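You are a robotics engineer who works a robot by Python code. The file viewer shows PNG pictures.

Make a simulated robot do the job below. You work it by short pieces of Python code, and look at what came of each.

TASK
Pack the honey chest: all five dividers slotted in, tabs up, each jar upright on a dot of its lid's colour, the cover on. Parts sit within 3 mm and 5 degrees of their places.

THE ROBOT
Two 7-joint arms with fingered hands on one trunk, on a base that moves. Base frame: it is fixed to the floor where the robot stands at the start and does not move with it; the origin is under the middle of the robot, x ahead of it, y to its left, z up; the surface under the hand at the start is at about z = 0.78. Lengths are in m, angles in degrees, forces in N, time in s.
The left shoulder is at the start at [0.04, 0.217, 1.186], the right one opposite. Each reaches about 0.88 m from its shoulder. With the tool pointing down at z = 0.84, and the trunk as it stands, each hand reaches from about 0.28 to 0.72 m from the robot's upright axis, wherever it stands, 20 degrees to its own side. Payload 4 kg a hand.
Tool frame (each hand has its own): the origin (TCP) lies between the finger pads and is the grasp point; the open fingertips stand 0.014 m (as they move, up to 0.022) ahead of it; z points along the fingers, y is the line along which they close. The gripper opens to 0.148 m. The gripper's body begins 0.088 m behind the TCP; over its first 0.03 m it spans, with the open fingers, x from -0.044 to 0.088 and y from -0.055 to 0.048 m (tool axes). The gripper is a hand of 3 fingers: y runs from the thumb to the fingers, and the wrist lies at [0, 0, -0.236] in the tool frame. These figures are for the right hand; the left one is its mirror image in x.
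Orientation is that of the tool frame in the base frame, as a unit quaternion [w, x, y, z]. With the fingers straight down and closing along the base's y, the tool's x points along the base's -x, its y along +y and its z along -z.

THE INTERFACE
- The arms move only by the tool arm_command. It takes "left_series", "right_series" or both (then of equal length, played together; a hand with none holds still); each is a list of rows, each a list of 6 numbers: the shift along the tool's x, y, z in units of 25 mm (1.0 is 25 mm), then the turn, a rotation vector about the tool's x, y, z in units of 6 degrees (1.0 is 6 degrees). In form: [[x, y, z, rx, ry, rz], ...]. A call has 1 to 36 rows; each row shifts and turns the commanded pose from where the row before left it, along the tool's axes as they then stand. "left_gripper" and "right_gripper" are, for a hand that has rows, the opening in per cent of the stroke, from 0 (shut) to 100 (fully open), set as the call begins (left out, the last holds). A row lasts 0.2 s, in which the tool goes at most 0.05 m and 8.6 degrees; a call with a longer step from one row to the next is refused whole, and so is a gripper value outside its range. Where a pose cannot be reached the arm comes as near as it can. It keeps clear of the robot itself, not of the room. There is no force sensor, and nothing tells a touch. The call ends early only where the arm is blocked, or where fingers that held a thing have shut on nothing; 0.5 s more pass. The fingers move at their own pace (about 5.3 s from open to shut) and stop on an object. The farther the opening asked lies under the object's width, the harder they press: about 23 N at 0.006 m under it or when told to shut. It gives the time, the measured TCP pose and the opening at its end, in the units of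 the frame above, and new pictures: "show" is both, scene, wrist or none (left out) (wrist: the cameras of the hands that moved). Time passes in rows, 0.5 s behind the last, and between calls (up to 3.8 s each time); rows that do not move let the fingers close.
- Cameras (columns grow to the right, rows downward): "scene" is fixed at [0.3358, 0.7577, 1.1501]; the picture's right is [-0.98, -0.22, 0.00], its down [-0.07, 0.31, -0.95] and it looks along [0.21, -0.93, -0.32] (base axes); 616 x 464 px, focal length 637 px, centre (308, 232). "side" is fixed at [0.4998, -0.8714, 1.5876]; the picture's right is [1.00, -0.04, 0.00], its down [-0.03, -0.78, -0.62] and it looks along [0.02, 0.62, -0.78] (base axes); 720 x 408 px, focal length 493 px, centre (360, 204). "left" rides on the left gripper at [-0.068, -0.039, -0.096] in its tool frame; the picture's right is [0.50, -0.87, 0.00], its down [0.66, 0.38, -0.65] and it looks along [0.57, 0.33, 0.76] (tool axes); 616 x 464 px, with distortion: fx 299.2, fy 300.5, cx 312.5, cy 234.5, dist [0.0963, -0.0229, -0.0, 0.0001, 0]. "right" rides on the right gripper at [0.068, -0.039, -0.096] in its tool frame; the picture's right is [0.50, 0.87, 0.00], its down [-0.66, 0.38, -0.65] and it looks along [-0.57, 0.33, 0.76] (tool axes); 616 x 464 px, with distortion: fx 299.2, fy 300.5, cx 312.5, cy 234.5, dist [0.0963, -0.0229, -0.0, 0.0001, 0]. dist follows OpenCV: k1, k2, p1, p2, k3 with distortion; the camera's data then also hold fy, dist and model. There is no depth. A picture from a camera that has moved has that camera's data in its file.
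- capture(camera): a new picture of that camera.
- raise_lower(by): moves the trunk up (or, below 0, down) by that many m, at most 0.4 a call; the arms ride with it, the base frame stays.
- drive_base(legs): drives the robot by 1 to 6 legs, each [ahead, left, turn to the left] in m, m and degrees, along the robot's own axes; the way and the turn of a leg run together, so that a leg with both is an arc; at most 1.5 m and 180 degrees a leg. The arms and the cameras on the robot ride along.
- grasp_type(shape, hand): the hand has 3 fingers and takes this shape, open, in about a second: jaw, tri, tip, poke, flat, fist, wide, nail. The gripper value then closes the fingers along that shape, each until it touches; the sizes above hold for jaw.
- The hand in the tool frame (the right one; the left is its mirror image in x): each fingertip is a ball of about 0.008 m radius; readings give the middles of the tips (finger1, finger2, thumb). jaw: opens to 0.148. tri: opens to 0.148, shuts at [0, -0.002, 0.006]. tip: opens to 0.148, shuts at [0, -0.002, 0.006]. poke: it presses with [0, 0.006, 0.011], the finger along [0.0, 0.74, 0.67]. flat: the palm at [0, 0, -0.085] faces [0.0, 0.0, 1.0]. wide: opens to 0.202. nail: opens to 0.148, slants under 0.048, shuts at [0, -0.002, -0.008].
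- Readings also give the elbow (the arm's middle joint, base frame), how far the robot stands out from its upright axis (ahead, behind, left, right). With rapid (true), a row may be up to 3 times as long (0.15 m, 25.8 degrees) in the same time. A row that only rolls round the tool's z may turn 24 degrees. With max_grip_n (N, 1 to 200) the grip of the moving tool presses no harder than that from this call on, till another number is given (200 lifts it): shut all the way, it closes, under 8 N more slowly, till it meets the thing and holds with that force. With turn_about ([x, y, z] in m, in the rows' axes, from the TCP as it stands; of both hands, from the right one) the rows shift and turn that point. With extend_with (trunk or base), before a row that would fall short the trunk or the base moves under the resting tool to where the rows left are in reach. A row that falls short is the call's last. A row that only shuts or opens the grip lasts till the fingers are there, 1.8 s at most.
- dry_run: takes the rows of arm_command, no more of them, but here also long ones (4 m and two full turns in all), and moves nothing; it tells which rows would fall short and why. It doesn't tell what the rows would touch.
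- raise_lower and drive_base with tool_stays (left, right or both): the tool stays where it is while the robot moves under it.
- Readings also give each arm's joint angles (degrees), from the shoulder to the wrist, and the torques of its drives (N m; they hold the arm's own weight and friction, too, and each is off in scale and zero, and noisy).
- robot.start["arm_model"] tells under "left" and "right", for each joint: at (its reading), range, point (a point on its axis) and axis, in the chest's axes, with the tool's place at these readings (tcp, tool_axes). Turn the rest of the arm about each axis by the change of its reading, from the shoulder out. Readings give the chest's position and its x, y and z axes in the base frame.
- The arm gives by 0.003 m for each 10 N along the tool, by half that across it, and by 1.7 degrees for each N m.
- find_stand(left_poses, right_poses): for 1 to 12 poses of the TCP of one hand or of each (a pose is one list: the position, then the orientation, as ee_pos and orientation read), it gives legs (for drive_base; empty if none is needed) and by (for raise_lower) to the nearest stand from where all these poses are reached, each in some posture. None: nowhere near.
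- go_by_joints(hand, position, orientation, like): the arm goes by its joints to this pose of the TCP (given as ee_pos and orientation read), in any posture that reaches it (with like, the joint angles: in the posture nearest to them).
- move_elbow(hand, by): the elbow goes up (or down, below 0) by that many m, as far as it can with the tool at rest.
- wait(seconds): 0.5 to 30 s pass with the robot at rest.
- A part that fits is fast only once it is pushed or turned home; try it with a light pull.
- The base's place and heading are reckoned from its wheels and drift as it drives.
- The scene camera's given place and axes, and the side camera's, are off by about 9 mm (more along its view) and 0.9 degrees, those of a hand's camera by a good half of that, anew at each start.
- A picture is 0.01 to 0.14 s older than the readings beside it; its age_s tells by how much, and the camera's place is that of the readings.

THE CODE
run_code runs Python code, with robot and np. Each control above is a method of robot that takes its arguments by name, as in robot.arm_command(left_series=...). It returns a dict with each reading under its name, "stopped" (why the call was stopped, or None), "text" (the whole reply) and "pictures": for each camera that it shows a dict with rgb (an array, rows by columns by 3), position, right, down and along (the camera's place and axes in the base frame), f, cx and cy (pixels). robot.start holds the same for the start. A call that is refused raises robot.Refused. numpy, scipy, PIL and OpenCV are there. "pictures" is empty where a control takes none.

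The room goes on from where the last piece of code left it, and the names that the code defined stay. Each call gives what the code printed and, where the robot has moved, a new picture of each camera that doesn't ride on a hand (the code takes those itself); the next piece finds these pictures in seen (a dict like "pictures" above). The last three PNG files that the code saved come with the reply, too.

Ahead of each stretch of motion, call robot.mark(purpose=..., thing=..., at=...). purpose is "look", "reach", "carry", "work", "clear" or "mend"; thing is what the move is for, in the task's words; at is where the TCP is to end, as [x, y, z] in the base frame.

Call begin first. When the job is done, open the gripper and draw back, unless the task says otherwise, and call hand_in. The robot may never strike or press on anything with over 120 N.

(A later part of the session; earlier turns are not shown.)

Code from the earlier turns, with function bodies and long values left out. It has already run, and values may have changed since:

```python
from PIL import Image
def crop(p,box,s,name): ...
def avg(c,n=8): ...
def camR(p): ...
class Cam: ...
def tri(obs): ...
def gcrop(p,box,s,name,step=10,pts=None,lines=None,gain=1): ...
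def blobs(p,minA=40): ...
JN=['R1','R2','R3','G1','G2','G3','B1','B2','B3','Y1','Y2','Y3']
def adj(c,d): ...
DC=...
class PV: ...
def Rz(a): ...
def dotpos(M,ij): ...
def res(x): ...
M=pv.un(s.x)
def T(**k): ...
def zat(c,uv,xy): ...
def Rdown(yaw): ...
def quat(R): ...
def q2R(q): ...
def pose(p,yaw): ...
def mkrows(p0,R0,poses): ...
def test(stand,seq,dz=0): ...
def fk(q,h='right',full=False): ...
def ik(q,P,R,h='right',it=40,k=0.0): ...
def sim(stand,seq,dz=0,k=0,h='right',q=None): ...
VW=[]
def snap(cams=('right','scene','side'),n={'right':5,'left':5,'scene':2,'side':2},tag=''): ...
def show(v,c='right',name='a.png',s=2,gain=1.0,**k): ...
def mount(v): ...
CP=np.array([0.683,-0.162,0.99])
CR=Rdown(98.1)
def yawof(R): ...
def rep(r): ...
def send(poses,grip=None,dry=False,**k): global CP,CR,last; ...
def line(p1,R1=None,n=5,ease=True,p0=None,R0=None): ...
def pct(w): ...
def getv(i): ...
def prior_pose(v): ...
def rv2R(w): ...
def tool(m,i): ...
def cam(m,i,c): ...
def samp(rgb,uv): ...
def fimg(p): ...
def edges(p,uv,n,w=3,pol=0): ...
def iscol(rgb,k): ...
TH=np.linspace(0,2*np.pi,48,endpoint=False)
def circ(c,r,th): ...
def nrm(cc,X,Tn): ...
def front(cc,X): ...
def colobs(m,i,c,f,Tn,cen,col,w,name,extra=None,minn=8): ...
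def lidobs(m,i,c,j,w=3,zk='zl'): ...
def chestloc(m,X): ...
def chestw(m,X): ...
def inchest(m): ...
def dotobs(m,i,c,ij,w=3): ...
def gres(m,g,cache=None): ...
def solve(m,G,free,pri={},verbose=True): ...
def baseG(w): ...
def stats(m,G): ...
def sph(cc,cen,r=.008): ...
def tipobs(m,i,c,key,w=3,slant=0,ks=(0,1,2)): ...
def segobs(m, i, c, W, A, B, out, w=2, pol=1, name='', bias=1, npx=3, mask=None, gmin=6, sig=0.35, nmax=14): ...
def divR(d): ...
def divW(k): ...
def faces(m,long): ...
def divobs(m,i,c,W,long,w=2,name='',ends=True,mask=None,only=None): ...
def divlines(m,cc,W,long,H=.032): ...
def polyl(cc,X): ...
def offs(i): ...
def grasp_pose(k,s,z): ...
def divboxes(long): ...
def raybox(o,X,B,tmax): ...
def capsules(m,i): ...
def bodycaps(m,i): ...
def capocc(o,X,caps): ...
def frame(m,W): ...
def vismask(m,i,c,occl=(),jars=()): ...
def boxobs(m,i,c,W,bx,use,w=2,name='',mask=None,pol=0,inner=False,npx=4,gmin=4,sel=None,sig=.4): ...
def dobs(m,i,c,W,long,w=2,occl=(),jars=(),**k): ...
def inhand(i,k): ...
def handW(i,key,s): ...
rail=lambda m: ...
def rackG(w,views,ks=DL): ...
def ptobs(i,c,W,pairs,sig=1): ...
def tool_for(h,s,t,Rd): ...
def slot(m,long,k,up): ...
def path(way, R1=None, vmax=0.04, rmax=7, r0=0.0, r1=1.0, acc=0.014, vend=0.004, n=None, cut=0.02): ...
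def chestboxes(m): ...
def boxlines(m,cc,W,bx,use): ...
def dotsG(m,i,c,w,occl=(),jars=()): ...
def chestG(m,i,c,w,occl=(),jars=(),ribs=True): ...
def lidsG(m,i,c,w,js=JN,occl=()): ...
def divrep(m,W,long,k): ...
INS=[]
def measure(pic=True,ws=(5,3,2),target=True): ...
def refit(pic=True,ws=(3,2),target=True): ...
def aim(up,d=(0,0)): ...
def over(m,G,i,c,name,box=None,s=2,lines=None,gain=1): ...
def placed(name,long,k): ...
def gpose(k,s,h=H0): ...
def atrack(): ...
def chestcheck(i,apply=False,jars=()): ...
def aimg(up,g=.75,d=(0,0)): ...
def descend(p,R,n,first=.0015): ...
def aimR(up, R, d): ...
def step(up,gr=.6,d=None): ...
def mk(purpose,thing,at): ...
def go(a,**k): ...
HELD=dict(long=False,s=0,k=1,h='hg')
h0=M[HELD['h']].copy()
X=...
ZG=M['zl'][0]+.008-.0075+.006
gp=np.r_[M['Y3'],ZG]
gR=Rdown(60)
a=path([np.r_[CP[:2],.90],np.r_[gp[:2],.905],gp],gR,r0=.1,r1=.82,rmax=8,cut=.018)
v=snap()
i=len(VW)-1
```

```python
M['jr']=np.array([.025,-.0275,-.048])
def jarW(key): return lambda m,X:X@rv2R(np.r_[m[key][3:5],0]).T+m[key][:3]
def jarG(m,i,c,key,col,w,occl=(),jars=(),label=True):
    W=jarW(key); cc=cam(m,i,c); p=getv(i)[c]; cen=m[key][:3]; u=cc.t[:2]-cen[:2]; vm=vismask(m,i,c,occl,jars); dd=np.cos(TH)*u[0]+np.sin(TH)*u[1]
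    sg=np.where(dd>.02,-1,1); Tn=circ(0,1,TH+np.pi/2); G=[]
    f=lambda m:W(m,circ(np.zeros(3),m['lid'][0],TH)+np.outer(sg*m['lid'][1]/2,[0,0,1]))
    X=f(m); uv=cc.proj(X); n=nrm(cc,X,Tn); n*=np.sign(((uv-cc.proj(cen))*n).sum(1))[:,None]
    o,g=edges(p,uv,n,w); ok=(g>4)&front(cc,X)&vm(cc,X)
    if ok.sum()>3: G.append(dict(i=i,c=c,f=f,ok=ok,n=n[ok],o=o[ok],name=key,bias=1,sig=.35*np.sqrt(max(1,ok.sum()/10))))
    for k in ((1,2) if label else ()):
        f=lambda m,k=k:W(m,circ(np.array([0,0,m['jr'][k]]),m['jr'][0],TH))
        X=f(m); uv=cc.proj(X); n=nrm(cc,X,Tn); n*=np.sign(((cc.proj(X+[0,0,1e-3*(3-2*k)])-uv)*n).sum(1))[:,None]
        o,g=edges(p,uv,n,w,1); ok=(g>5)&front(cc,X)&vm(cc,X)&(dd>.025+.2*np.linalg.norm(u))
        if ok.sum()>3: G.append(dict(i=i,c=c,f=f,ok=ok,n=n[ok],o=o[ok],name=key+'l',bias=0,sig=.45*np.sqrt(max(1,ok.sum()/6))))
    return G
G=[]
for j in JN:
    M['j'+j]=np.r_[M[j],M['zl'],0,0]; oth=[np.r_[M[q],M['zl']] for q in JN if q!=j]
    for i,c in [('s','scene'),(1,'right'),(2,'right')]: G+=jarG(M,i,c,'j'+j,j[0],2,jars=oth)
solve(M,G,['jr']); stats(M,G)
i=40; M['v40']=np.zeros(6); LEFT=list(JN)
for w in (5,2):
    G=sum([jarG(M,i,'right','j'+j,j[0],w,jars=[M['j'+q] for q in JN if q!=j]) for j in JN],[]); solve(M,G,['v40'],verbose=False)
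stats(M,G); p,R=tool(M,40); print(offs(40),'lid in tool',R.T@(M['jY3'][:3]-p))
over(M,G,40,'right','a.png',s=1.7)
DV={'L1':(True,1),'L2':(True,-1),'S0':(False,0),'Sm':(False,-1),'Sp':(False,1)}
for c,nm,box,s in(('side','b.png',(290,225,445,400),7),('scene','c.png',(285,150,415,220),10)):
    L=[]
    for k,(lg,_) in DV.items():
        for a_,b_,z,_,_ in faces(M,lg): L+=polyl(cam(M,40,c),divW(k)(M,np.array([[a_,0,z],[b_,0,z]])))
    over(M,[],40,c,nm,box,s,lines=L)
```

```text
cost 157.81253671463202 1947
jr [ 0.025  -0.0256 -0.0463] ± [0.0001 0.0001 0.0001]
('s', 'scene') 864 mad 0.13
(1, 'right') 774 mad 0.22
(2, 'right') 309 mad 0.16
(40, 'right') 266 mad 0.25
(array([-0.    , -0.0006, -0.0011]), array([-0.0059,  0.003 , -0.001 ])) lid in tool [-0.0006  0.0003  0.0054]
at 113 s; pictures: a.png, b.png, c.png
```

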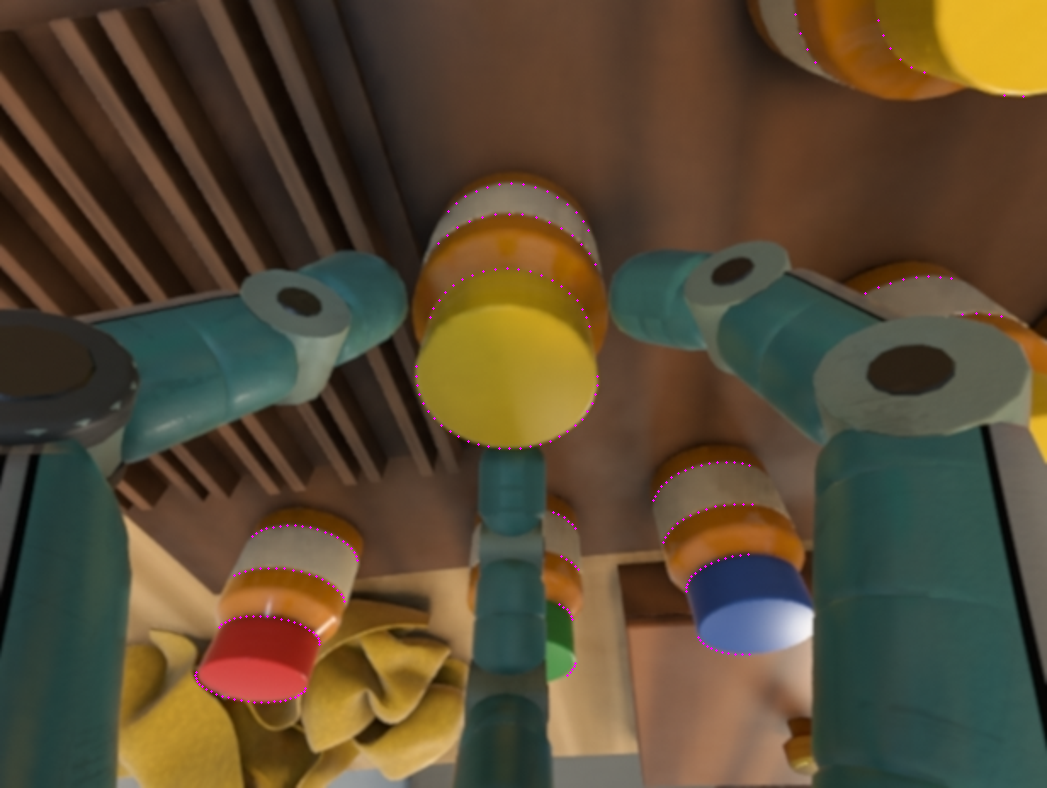

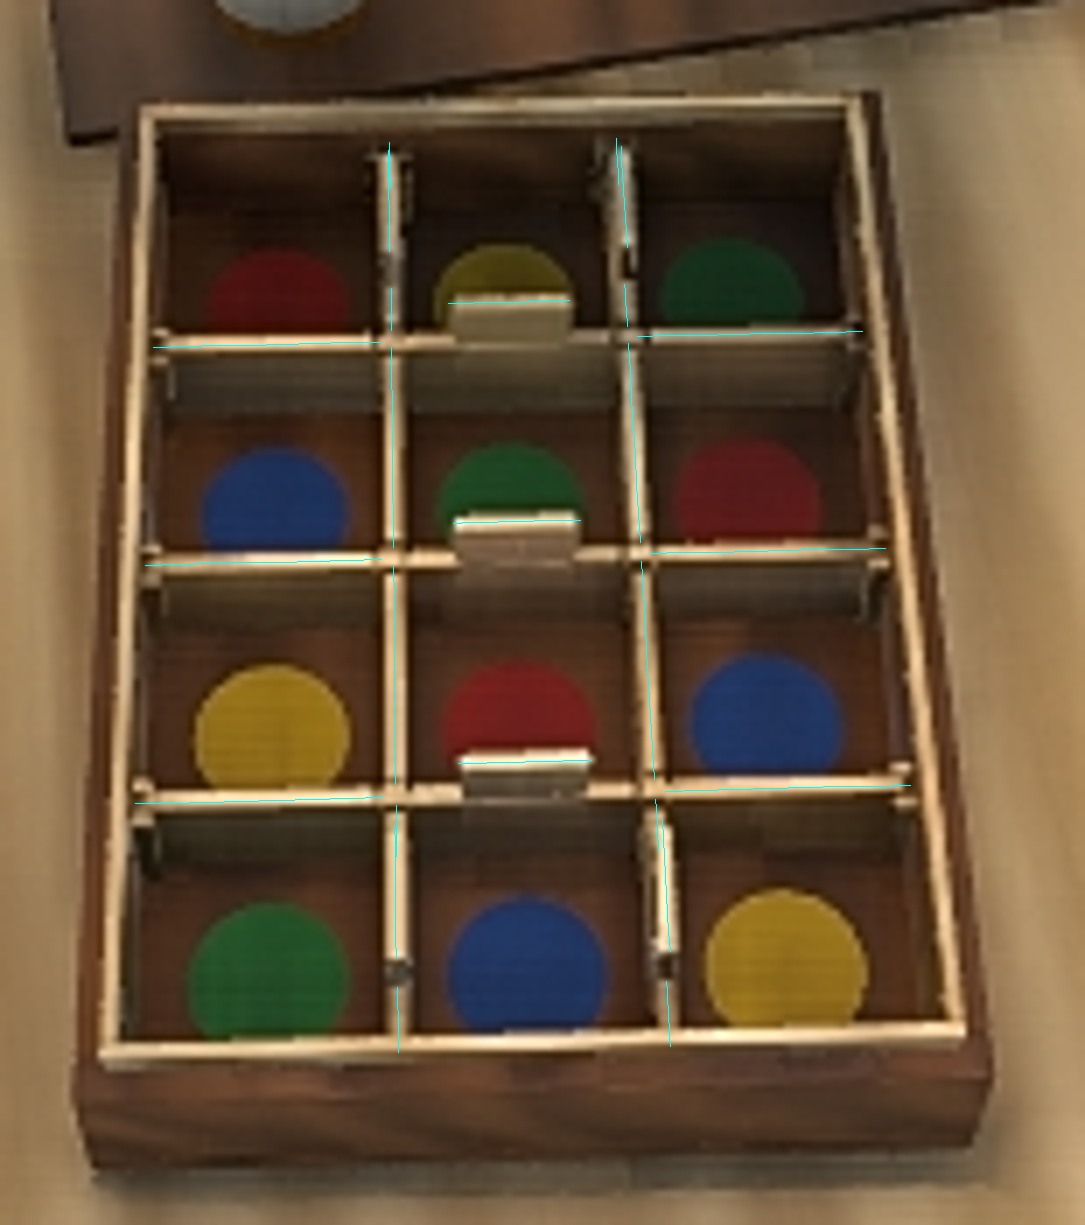

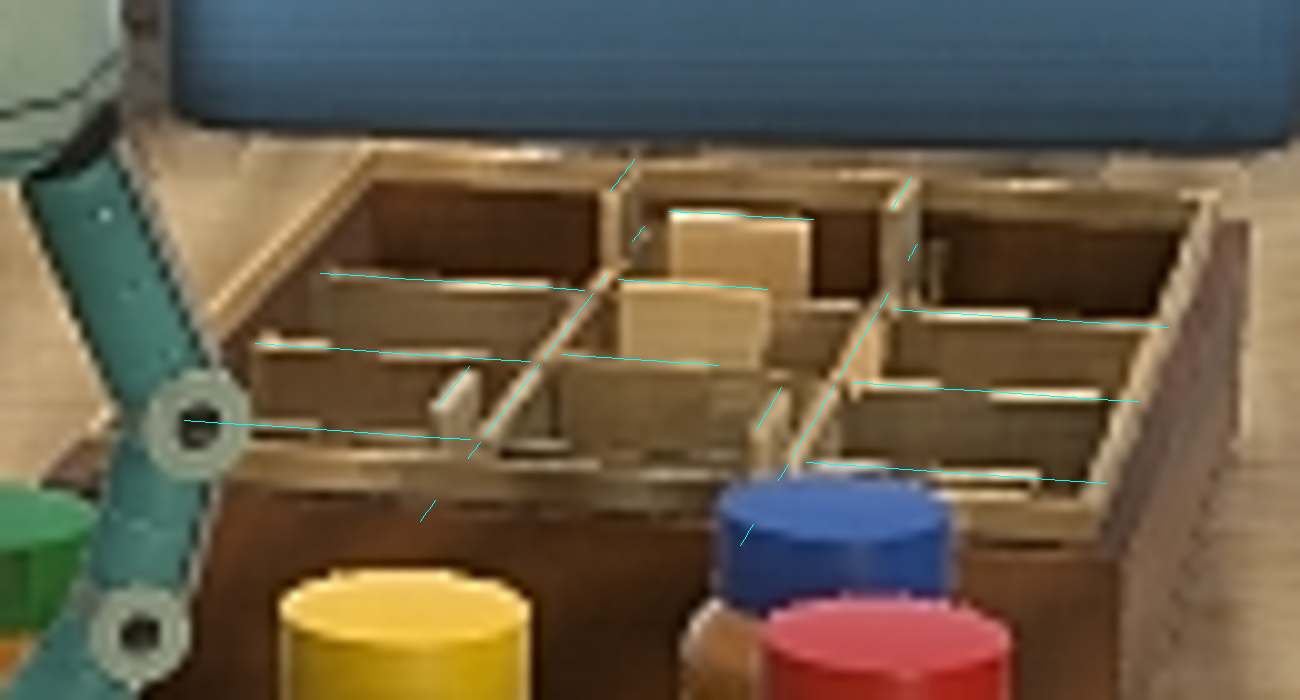

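```python
PLACED={}
ZL=M['zl'][0]+.0002
def jmeasure(j,ij,pic=True,ws=(6,3,2)):
    v=snap(n={'right':4,'scene':1,'side':1}); i=len(VW)-1; M[f'v{i}']=np.zeros(6); p,R=tool(M,i); key='j'+j
    M[key]=np.r_[p+R@JH,0,0]; pr={key:(M[key].copy(),np.array([.003,.003,.003,.04,.04]))}; CB=[(chestw,chestboxes)]
    oth=lambda q:[M['j'+s] for s in JN if s!=q]
    for w in ws:
        G=chestG(M,i,'right',w,INS,oth(None),ribs=False)
        for n,(k,(lg,_)) in enumerate(DV.items()):
            gg=dobs(M,i,'right',divW(k),lg,min(w,4),CB+INS[:n]+INS[n+1:],oth(None),pol=1,sel=lambda k,N:N[2]>=0,sig=1.2,npx=8); G+=gg
        for q in LEFT:
            if q!=j: G+=jarG(M,i,'right','j'+q,q[0],min(w,4),CB,oth(q),label=False)
        GH=jarG(M,i,'right',key,j[0],w,CB+INS,oth(j))+jarG(M,i,'scene',key,j[0],2,CB+INS,oth(j))+jarG(M,i,'side',key,j[0],2,CB+INS,oth(j))
        for g in G+GH: g['c0']=max(.6,w/4)
        solve(M,G+GH,[f'v{i}',key],pr,verbose=False)
    p,R=tool(M,i); dp,dr=offs(i); c=np.r_[dotpos(M,ij)[:2],ZL]
    top=M[key][:3]-c; bot=jarW(key)(M,np.array([0,0,-.058]))-c+[0,0,.058]
    e=lambda G:np.median(np.abs(np.concatenate([gres(M,g) for g in G])))
    print(j,ij,'lid',(top*1e3).round(1),'base',(bot*1e3).round(1),'tilt',np.degrees(M[key][3:]).round(1),'in hand',(R.T@(M[key][:3]-p)*1e3).round(1),'offs',(dp*1e3).round(1),'v',(M[f'v{i}'][:3]*1e3).round(1),'mad %.2f %.2f'%(e(G),e(GH)))
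    if pic:
        over(M,G+GH,i,'right','a.png',s=1.7,gain=1.2); ims=[]
        for c_ in('scene','side'):
            u,v_=cam(M,i,c_).proj(M[key][:3]).astype(int); v_=min(v_,348); ims.append(np.array(over(M,GH,i,c_,None,(u-60,v_-60,u+60,v_+60),5)))
        Image.fromarray(np.hstack(ims)).save('b.png')
    return top,bot
JH=np.array([0,0,.006]); ZC=.947; BIAS=np.array([.001,0,0])
def grip_carry(j,ij,yaw):
    r=send([(CP,CR)]*3,grip=0,max_grip_n=18)
    assert .034<r['right_width']<.044
    tp=np.r_[dotpos(M,ij)[:2],ZG]+BIAS
    mk('carry',CN[j[0]]+' jar',tp)
    return go(path([np.r_[CP[:2],ZC],np.r_[tp[:2],ZC],tp+[0,0,.06]],Rdown(yaw),vmax=.04,acc=.011,r0=.1,r1=.85,cut=.014,rmax=8))
CN=dict(R='red',G='green',B='blue',Y='yellow')
r=grip_carry('Y3',(2,0),60); top,bot=jmeasure('Y3',(2,0))
```

```text
t 114.9 stop None pos [ 0.6027 -0.1202  0.854 ] err mm [-0.2 -1.3 -0.7] rot err [-0.31  0.08 -0.16] w 0.0339
  tips [[0.0214, 0.0119, 0.0064], [-0.0222, 0.0134, 0.0047], [0.0001, -0.0243, 0.0063]] q [82.9, 74.2, -99.0, 109.2, -124.1, 90.5, 88.4] tau [12.11, 0.35, 7.02, 1.62, -0.11, 0.04, 0.09] chest z 1.1847
Traceback (most recent call last):
  File "code58", line 35, in <module>
    r=grip_carry('Y3',(2,0),60); top,bot=jmeasure('Y3',(2,0))
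  File "code58", line 30, in grip_carry
    assert .034<r['right_width']<.044
           ^^^^^^^^^^^^^^^^^^^^^^^^^^
AssertionError
at 115 s; pictures: scene, side
```

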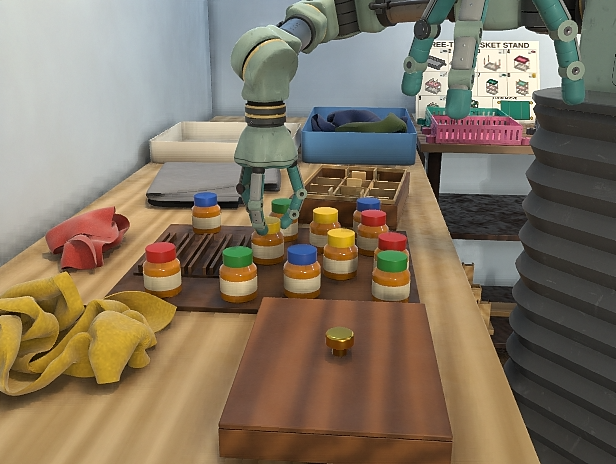

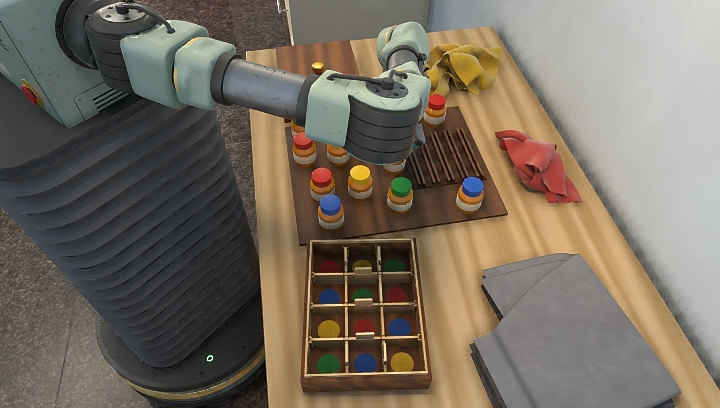

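```python
v=snap(('right','scene')); gcrop(v['right'],(170,80,430,330),4,'a.png',step=0,gain=1.2); gcrop(v['scene'],(230,185,320,275),9,'b.png',step=0)
```

```text
view 41
at 115 s; pictures: a.png, b.png
```

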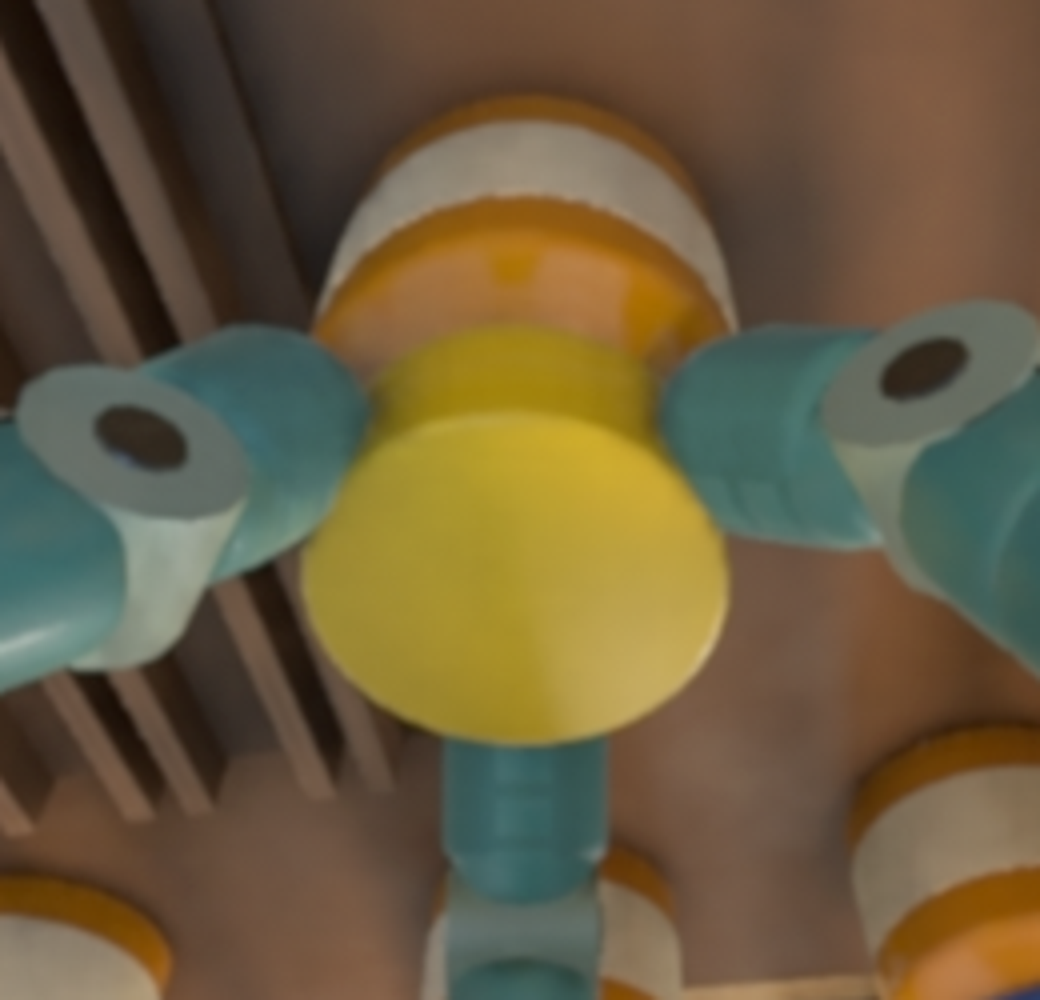

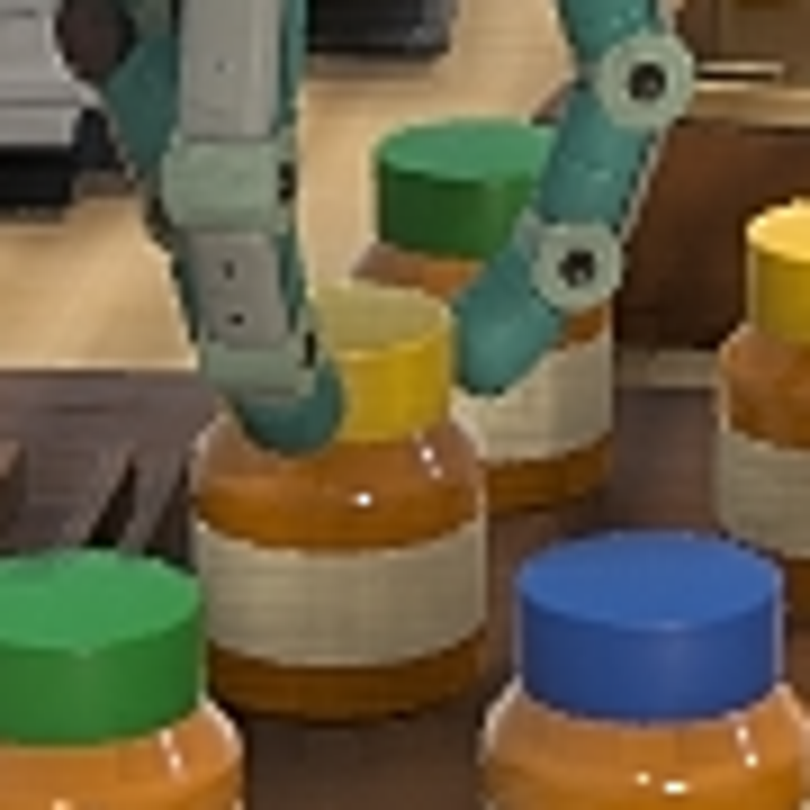

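```python
def carry(j,ij,yaw):
    tp=np.r_[dotpos(M,ij)[:2],ZG]+BIAS
    mk('carry',CN[j[0]]+' jar',tp)
    return go(path([np.r_[CP[:2],ZC],np.r_[tp[:2],ZC],tp+[0,0,.062]],Rdown(yaw),vmax=.038,acc=.010,r0=.1,r1=.85,cut=.014,rmax=8))
def grip_carry(j,ij,yaw):
    r=send([(CP,CR)]*3,grip=0,max_grip_n=18)
    assert .030<r['right_width']<.041
    return carry(j,ij,yaw)
r=carry('Y3',(2,0),60); top,bot=jmeasure('Y3',(2,0))
```

```text
t 119.2 stop None pos [ 0.5911 -0.5582  0.9175] err mm [-1.1 -0.3  0.8] rot err [-0.21  0.14 -0.16] w 0.0339
  tips [[0.0214, 0.0119, 0.0064], [-0.0222, 0.0134, 0.0047], [0.0001, -0.0243, 0.0063]] q [90.9, 126.4, -94.4, 93.2, -123.7, 104.2, 13.3] tau [-6.44, -1.02, 7.14, 0.51, 0.05, -0.12, 0.04] chest z 1.1785
view 42
Y3 (2, 0) lid [-0.7  0.7 63.9] base [-0.7  0.7 63.9] tilt [-0.1 -0.1] in hand [-1.1  1.   4.9] offs [-1.4 -0.7  0.4] v [-0.4 -0.2 -0. ] mad 0.20 0.19
at 119 s; pictures: scene, side, a.png, b.png
```

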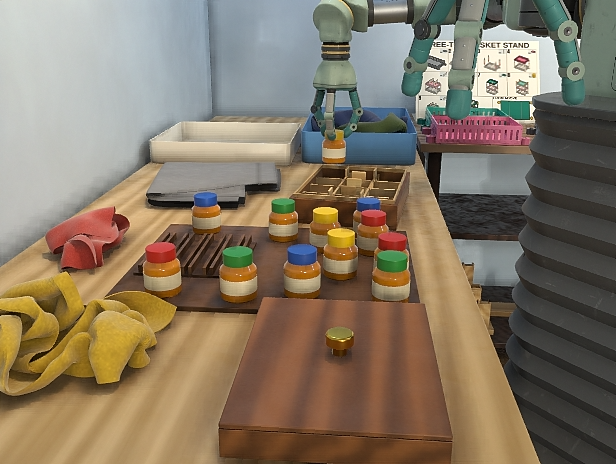

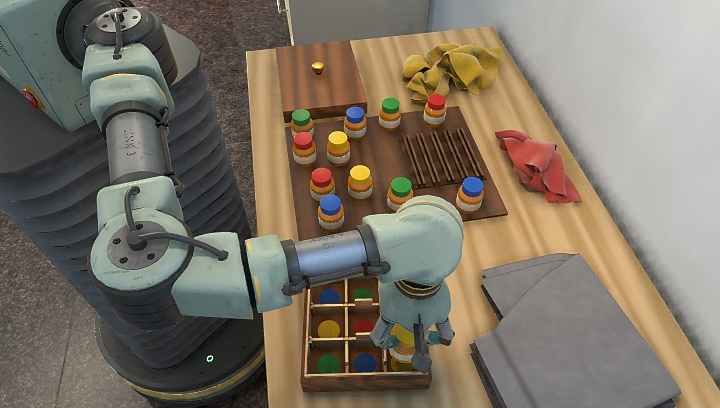

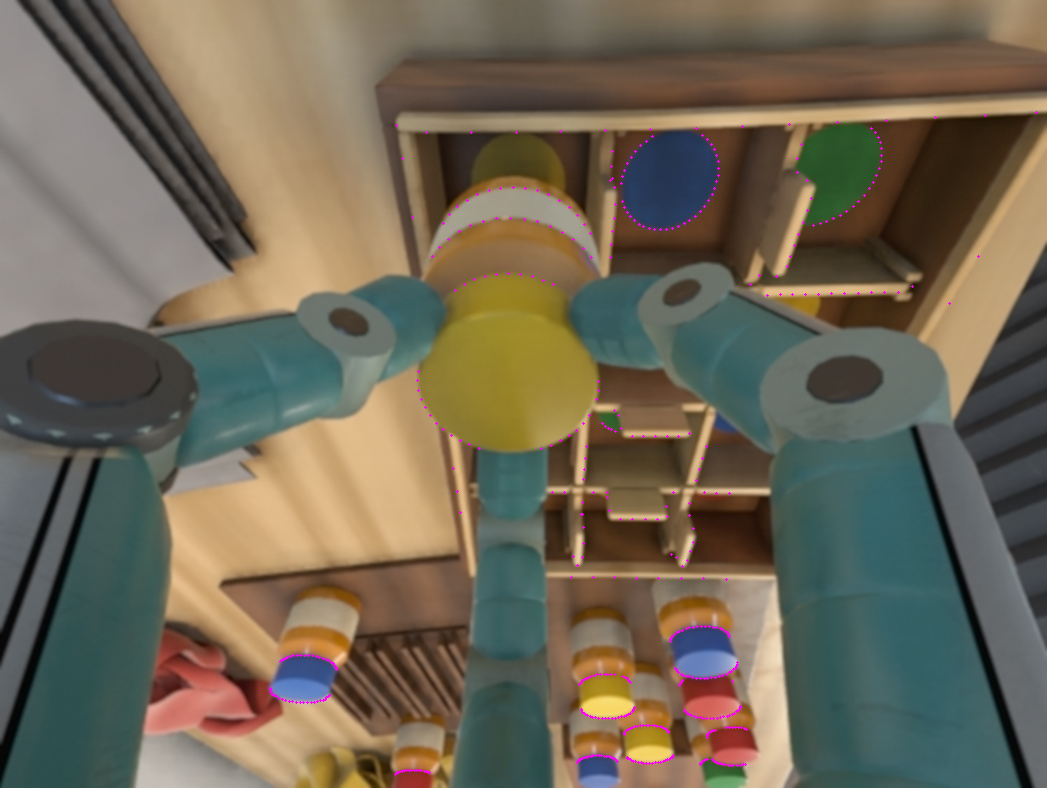

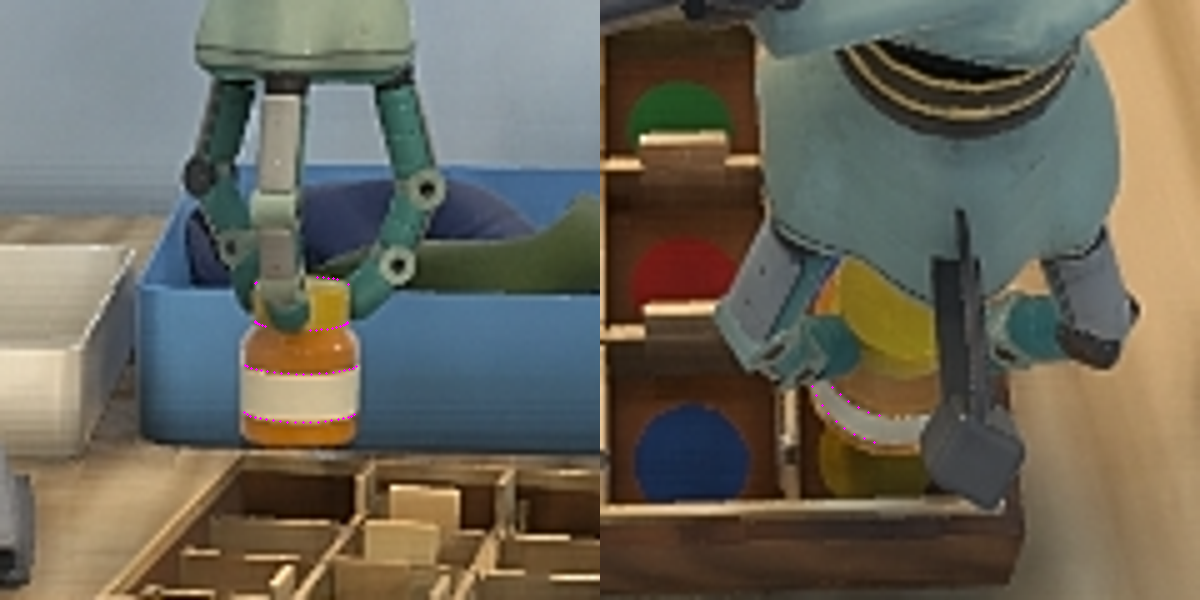

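```python
MEAN=np.array([-.0012,0.0,.0004])
def lower(j,top,bot):
    i=len(VW)-1; dp,dr=offs(i); key='j'+j; tl=M[key][3:5]
    R=rv2R(-np.r_[tl,0])@CR if np.linalg.norm(tl)>.012 else CR
    e=(top if np.linalg.norm(tl)>.012 else (top+bot)/2)-.6*(dp-MEAN)
    p=CP-e+[0,0,.0002]; z0=CP[2]
    a=[(np.r_[p[:2],z0+(p[2]-z0)*s],R) for s in(.07,.25,.5,.73,.89,.97,1)]
    return go(a)
r=lower('Y3',top,bot); top,bot=jmeasure('Y3',(2,0))
```

```text
t 120.9 stop None pos [ 0.5932 -0.5611  0.8542] err mm [ 0.4 -2.   1.2] rot err [-0.21  0.14 -0.16] w 0.0339
  tips [[0.0214, 0.0119, 0.0064], [-0.0222, 0.0134, 0.0047], [0.0001, -0.0243, 0.0063]] q [98.7, 125.8, -106.8, 90.5, -124.6, 96.2, 15.9] tau [-5.25, -4.68, 6.66, 1.09, 0.03, -0.15, 0.01] chest z 1.1788
view 43
Y3 (2, 0) lid [ 0.8 -1.7  1.4] base [ 0.7 -2.1  1.4] tilt [-0.4  0.1] in hand [-1.   0.9  4.4] offs [-0.5 -1.9  1.2] v [ 0.  -0.4 -0.3] mad 0.29 0.16
at 121 s; pictures: scene, side, a.png, b.png
```

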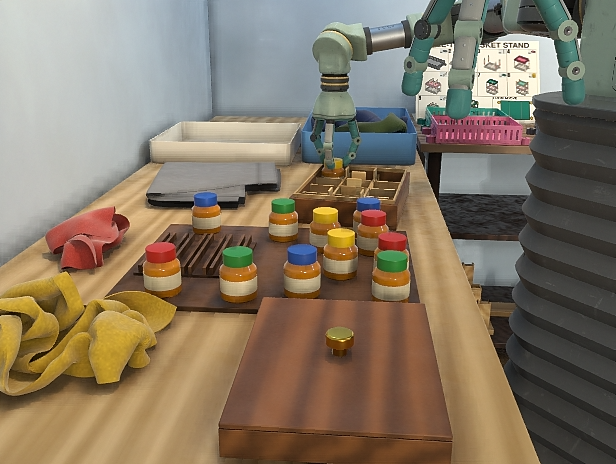

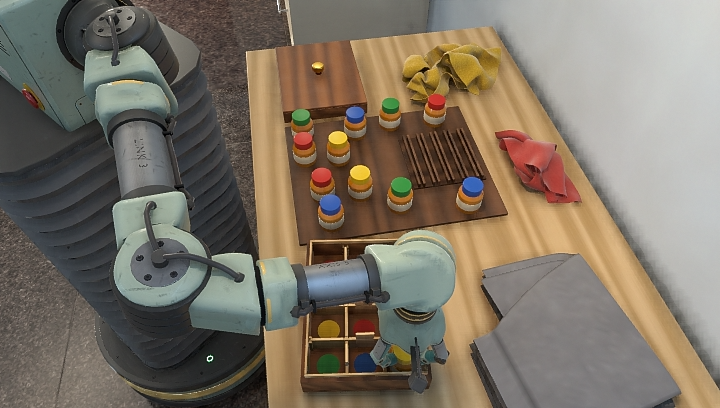

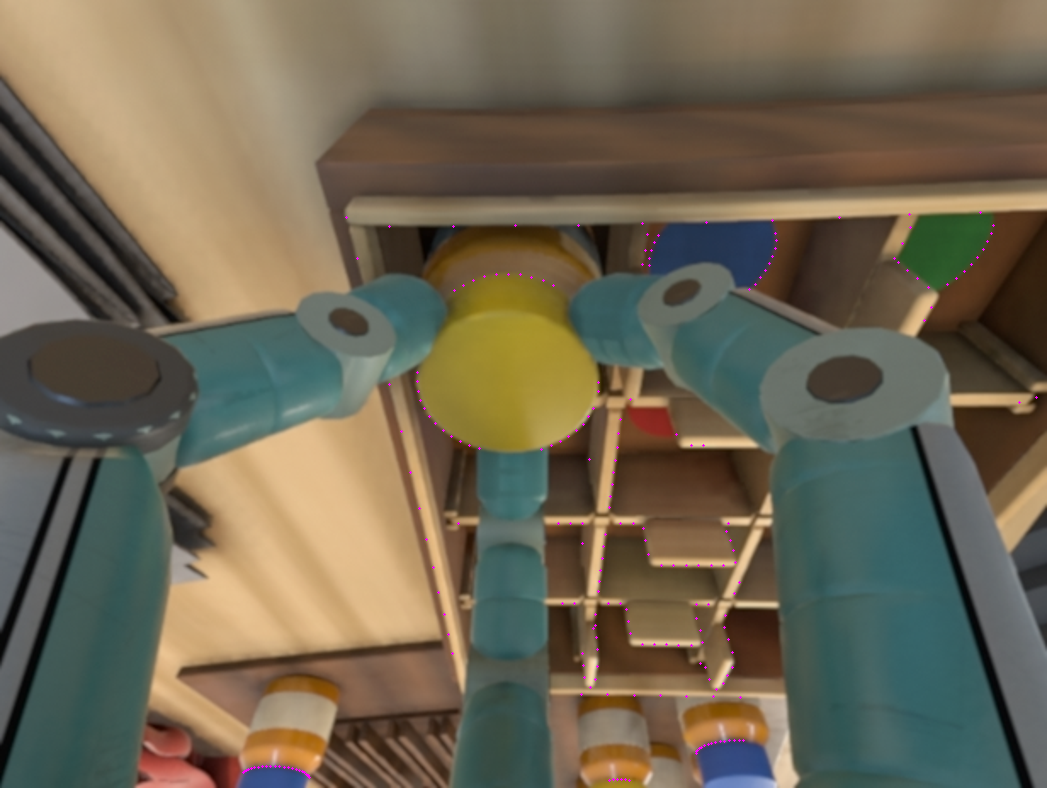

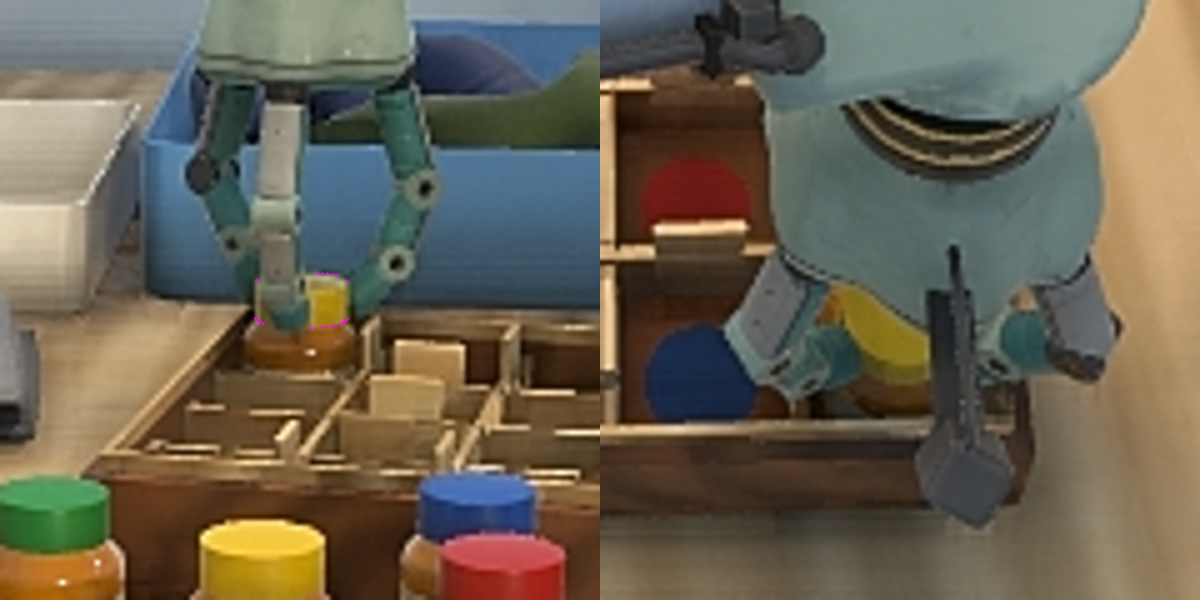

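```python
def settle(top,g=.7):
    return send([(CP-np.r_[g*top[:2],max(0,top[2]-.0003)],CR)])
r=settle(top); top,bot=jmeasure('Y3',(2,0),pic=False)
```

```text
t 121.4 stop None pos [ 0.5921 -0.5579  0.8538] err mm [-0.1 -0.   1.9] rot err [-0.21  0.14 -0.16] w 0.0339
  tips [[0.0214, 0.0119, 0.0064], [-0.0222, 0.0134, 0.0047], [0.0001, -0.0243, 0.0063]] q [98.8, 125.9, -107.1, 91.0, -124.6, 96.0, 16.4] tau [-4.84, -3.76, 6.58, 1.19, -0.07, -0.11, 0.11] chest z 1.1788
view 44
Y3 (2, 0) lid [-0.2  0.4 -0. ] base [-0.3  0.2 -0. ] tilt [-0.2  0.1] in hand [-1.1  0.9  4.6] offs [-1. -1.  1.] v [-0.2 -1.2 -0.1] mad 0.23 0.16
at 121 s; pictures: scene, side
```

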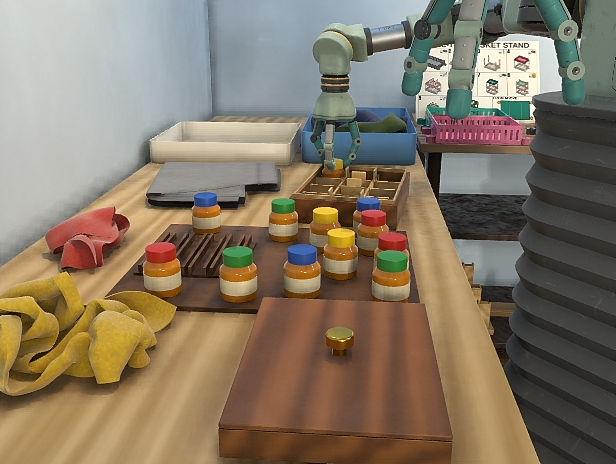

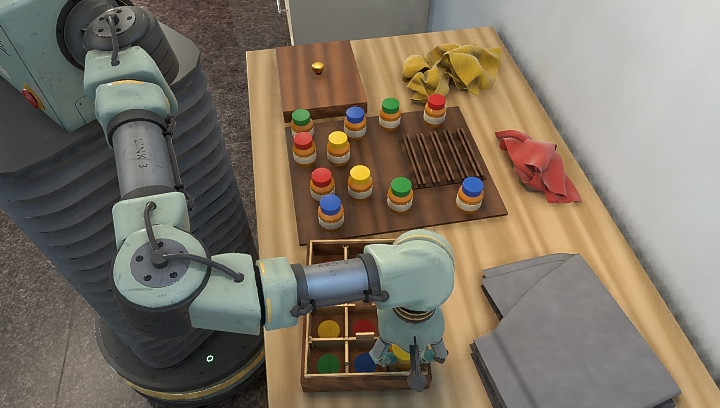

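```python
def release(j,ij):
    mk('clear',CN[j[0]]+' jar',CP)
    r=send([(CP,CR)]*2,grip=pct(.0465)); PLACED[j]=ij; LEFT.remove(j); M['j'+j][2:]=[ZL,0,0]; return r
def reach(j,yaw):
    gp=np.r_[M['j'+j][:2],ZG]+[.0003,.0003,-.0003]
    mk('reach',CN[j[0]]+' jar',gp)
    return go(path([np.r_[CP[:2],.905],np.r_[gp[:2],.905],gp],Rdown(yaw),r0=.1,r1=.82,rmax=8,cut=.016),grip=pct(.051))
def verify(i=None,pic=False,js=None):
    if i is None: snap(('side','scene','right'),n={'right':2,'scene':2,'side':2}); i=len(VW)-1
    CB=[(chestw,chestboxes)]; GG=[]
    for j in (js or PLACED):
        key='j'+j; oth=[M['j'+s] for s in JN if s!=j]; m=dict(M); m[key]=M[key].copy(); pr={key:(np.r_[M[key][:2],ZL,0,0],np.array([.005,.005,.0002,1e-4,1e-4]))}
        for w in (2,1.5):
            G=jarG(m,i,'side',key,j[0],w,CB+INS,oth,False); ns=sum(g['ok'].sum() for g in G); G+=jarG(m,i,'scene',key,j[0],w,CB+INS,oth,False)
            if G: solve(m,G,[key],pr,verbose=False)
        GG+=G
        if ns>25: M[key]=m[key]
        print(j,PLACED[j],'off dot mm',((m[key][:2]-dotpos(M,PLACED[j])[:2])*1e3).round(1),'n',ns,end=' | ')
    print()
    if pic: over(M,GG,i,'side','c.png',(290,225,445,400),5)
    return i
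def athand(j):
    i=len(VW)-1; m=dict(M); key='j'+j; m[key]=M[key].copy(); pr={key:(M[key].copy(),np.array([.005,.005,.002,1e-3,1e-3]))}
    for w in (8,4,2): G=jarG(m,i,'right',key,j[0],w); solve(m,G,[key],pr,verbose=False)
    p,R=tool(m,i); d=R.T@(m[key][:3]-p); print('lid in tool',(d*1e3).round(1),'mad %.2f'%np.median(np.abs(gres(m,G[0])))); return d
release('Y3',(2,0)); reach('B3',45); verify(pic=True); d=athand('B3'); show(VW[-1],s=1.2)
```

```text
t 123.4 stop None pos [ 0.5925 -0.559   0.8544] err mm [ 0.3 -1.1  2.5] rot err [-0.26 -0.02 -0.16] w 0.0462
  tips [[0.0257, 0.0142, 0.0045], [-0.0275, 0.0162, 0.0066], [0.0002, -0.0317, 0.0058]] q [98.7, 125.9, -107.0, 90.9, -124.6, 96.0, 16.3] tau [-5.72, -3.38, 5.2, 0.97, 0.14, -0.02, -0.04] chest z 1.1788
t 126.9 stop None pos [ 0.7493 -0.2244  0.8542] err mm [-0.6  2.  -0.2] rot err [-0.11 -0.04 -0.18] w 0.0506
  tips [[0.0293, 0.0173, 0.0054], [-0.0299, 0.0174, 0.0063], [-0.0002, -0.0322, 0.0058]] q [91.5, 76.7, -109.2, 75.2, -110.4, 86.5, 66.7] tau [10.55, -1.12, 5.94, 0.22, -0.06, -0.13, 0.0] chest z 1.1787
view 45
Y3 (2, 0) off dot mm [-0.1  0.7] n 39 | 
lid in tool [ 1.2 -2.   6. ] mad 0.11
at 127 s; pictures: scene, side, c.png, a.png
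```

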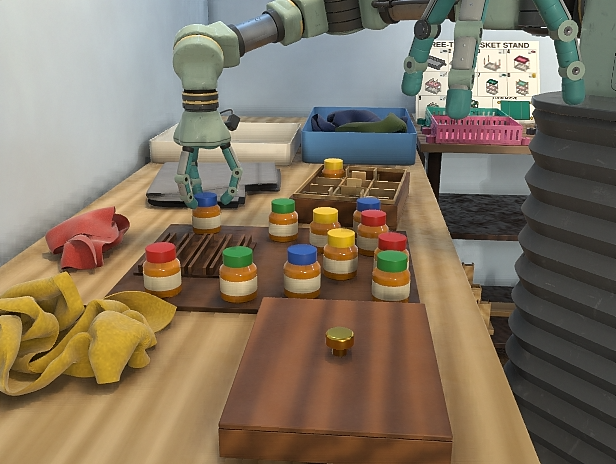

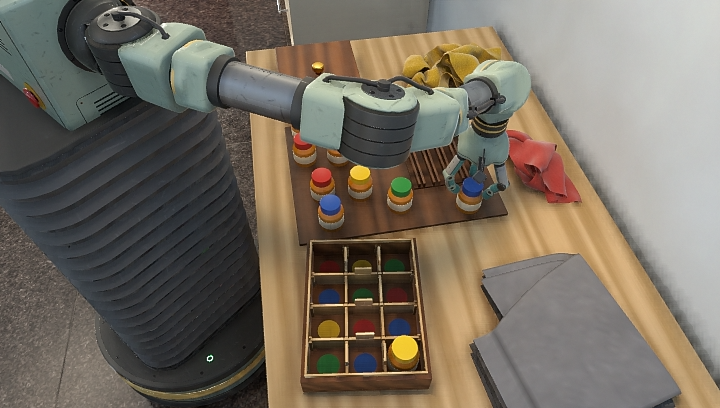

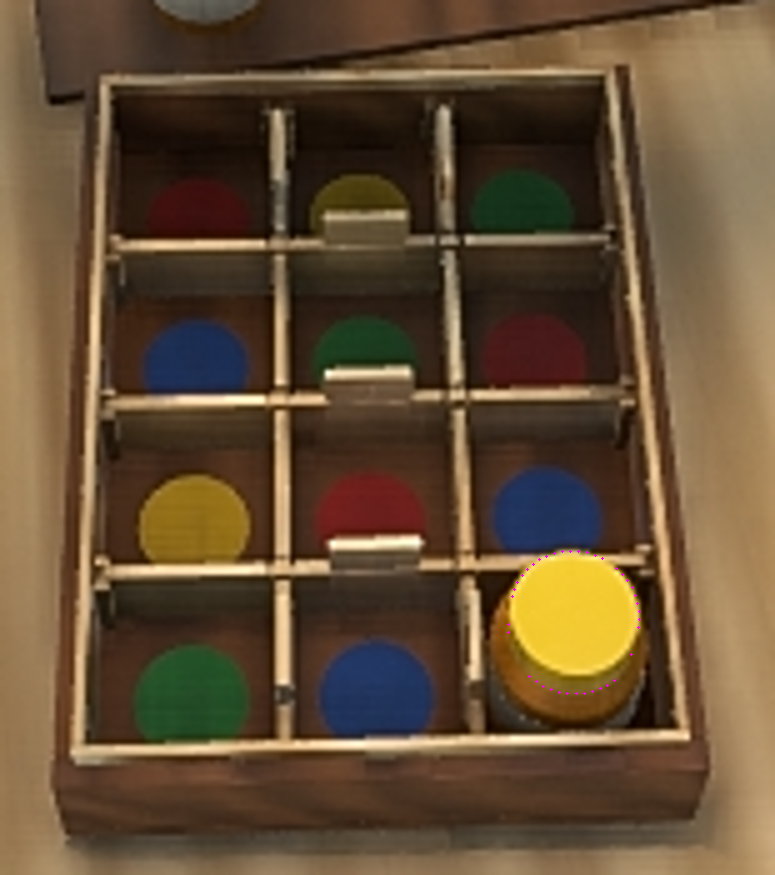

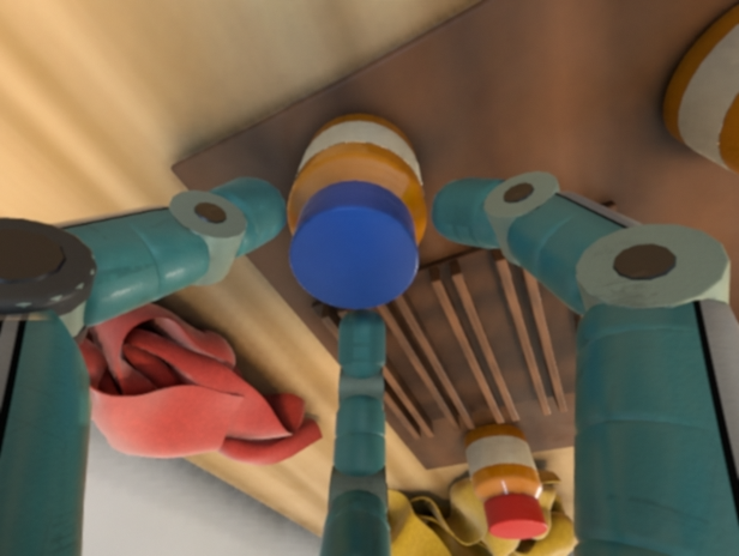

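```python
JH=np.array([0,0,.005])
def put(j,ij,yaw):
    assert DC[ij]==j[0] and ij not in PLACED.values()
    grip_carry(j,ij,yaw); top,bot=jmeasure(j,ij,pic=False)
    assert np.linalg.norm(bot[:2])<.006 and np.linalg.norm(M['j'+j][3:5])<.06 and abs(top[2]-.063)<.004
    lower(j,top,bot); top,bot=jmeasure(j,ij)
    assert top[2]<.004
    if np.linalg.norm((top+bot)[:2]/2)>.0014 or top[2]>.0016:
        settle((top+bot)/2); top,bot=jmeasure(j,ij)
    return top,bot
top,bot=put('B3',(2,1),45)
```

```text
t 128.4 stop None pos [ 0.7511 -0.2255  0.8535] err mm [ 1.2  0.9 -0.9] rot err [-0.06 -0.15 -0.18] w 0.0339
  tips [[0.0208, 0.0129, 0.0061], [-0.0209, 0.0124, 0.0064], [-0.0006, -0.026, 0.0063]] q [91.4, 76.6, -109.2, 75.0, -110.4, 86.4, 66.6] tau [10.5, -1.77, 5.64, 0.33, -0.09, -0.03, 0.09] chest z 1.1787
t 132.0 stop None pos [ 0.5913 -0.4974  0.9161] err mm [-0.3 -0.5 -0.6] rot err [-0.11 -0.04 -0.18] w 0.0343
  tips [[0.0208, 0.0129, 0.0061], [-0.0199, 0.0119, 0.005], [0.0, -0.0252, 0.0063]] q [104.4, 124.7, -97.7, 102.8, -136.8, 117.6, 32.8] tau [-4.19, -5.3, 6.82, 1.97, -0.07, -0.17, 0.01] chest z 1.1788
view 46
B3 (2, 1) lid [-0.3 -0.7 62.2] base [ 0.1 -0.3 62.2] tilt [ 0.3 -0.4] in hand [ 0.3 -0.2  5.9] offs [-1.2 -0.3 -0.2] v [ 0.1 -0.2  0.5] mad 0.27 0.17
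t 133.8 stop None pos [ 0.5927 -0.4955  0.8546] err mm [1.  1.1 0.3] rot err [-0.11 -0.04 -0.18] w 0.0343
  tips [[0.0206, 0.0129, 0.0071], [-0.0197, 0.0129, 0.0052], [0.0, -0.0252, 0.0063]] q [112.2, 125.8, -110.4, 100.5, -138.5, 109.7, 35.7] tau [-3.38, -7.67, 6.71, 2.36, -0.1, -0.17, 0.04] chest z 1.1792
view 47
B3 (2, 1) lid [1.5 0.4 0.6] base [ 0.5 -0.9  0.6] tilt [-1.3  0.9] in hand [ 0.4 -0.2  5.5] offs [0.6 0.6 0.2] v [-0.5 -0.4  0.1] mad 0.38 0.14
at 134 s; pictures: scene, side, a.png, b.png
```

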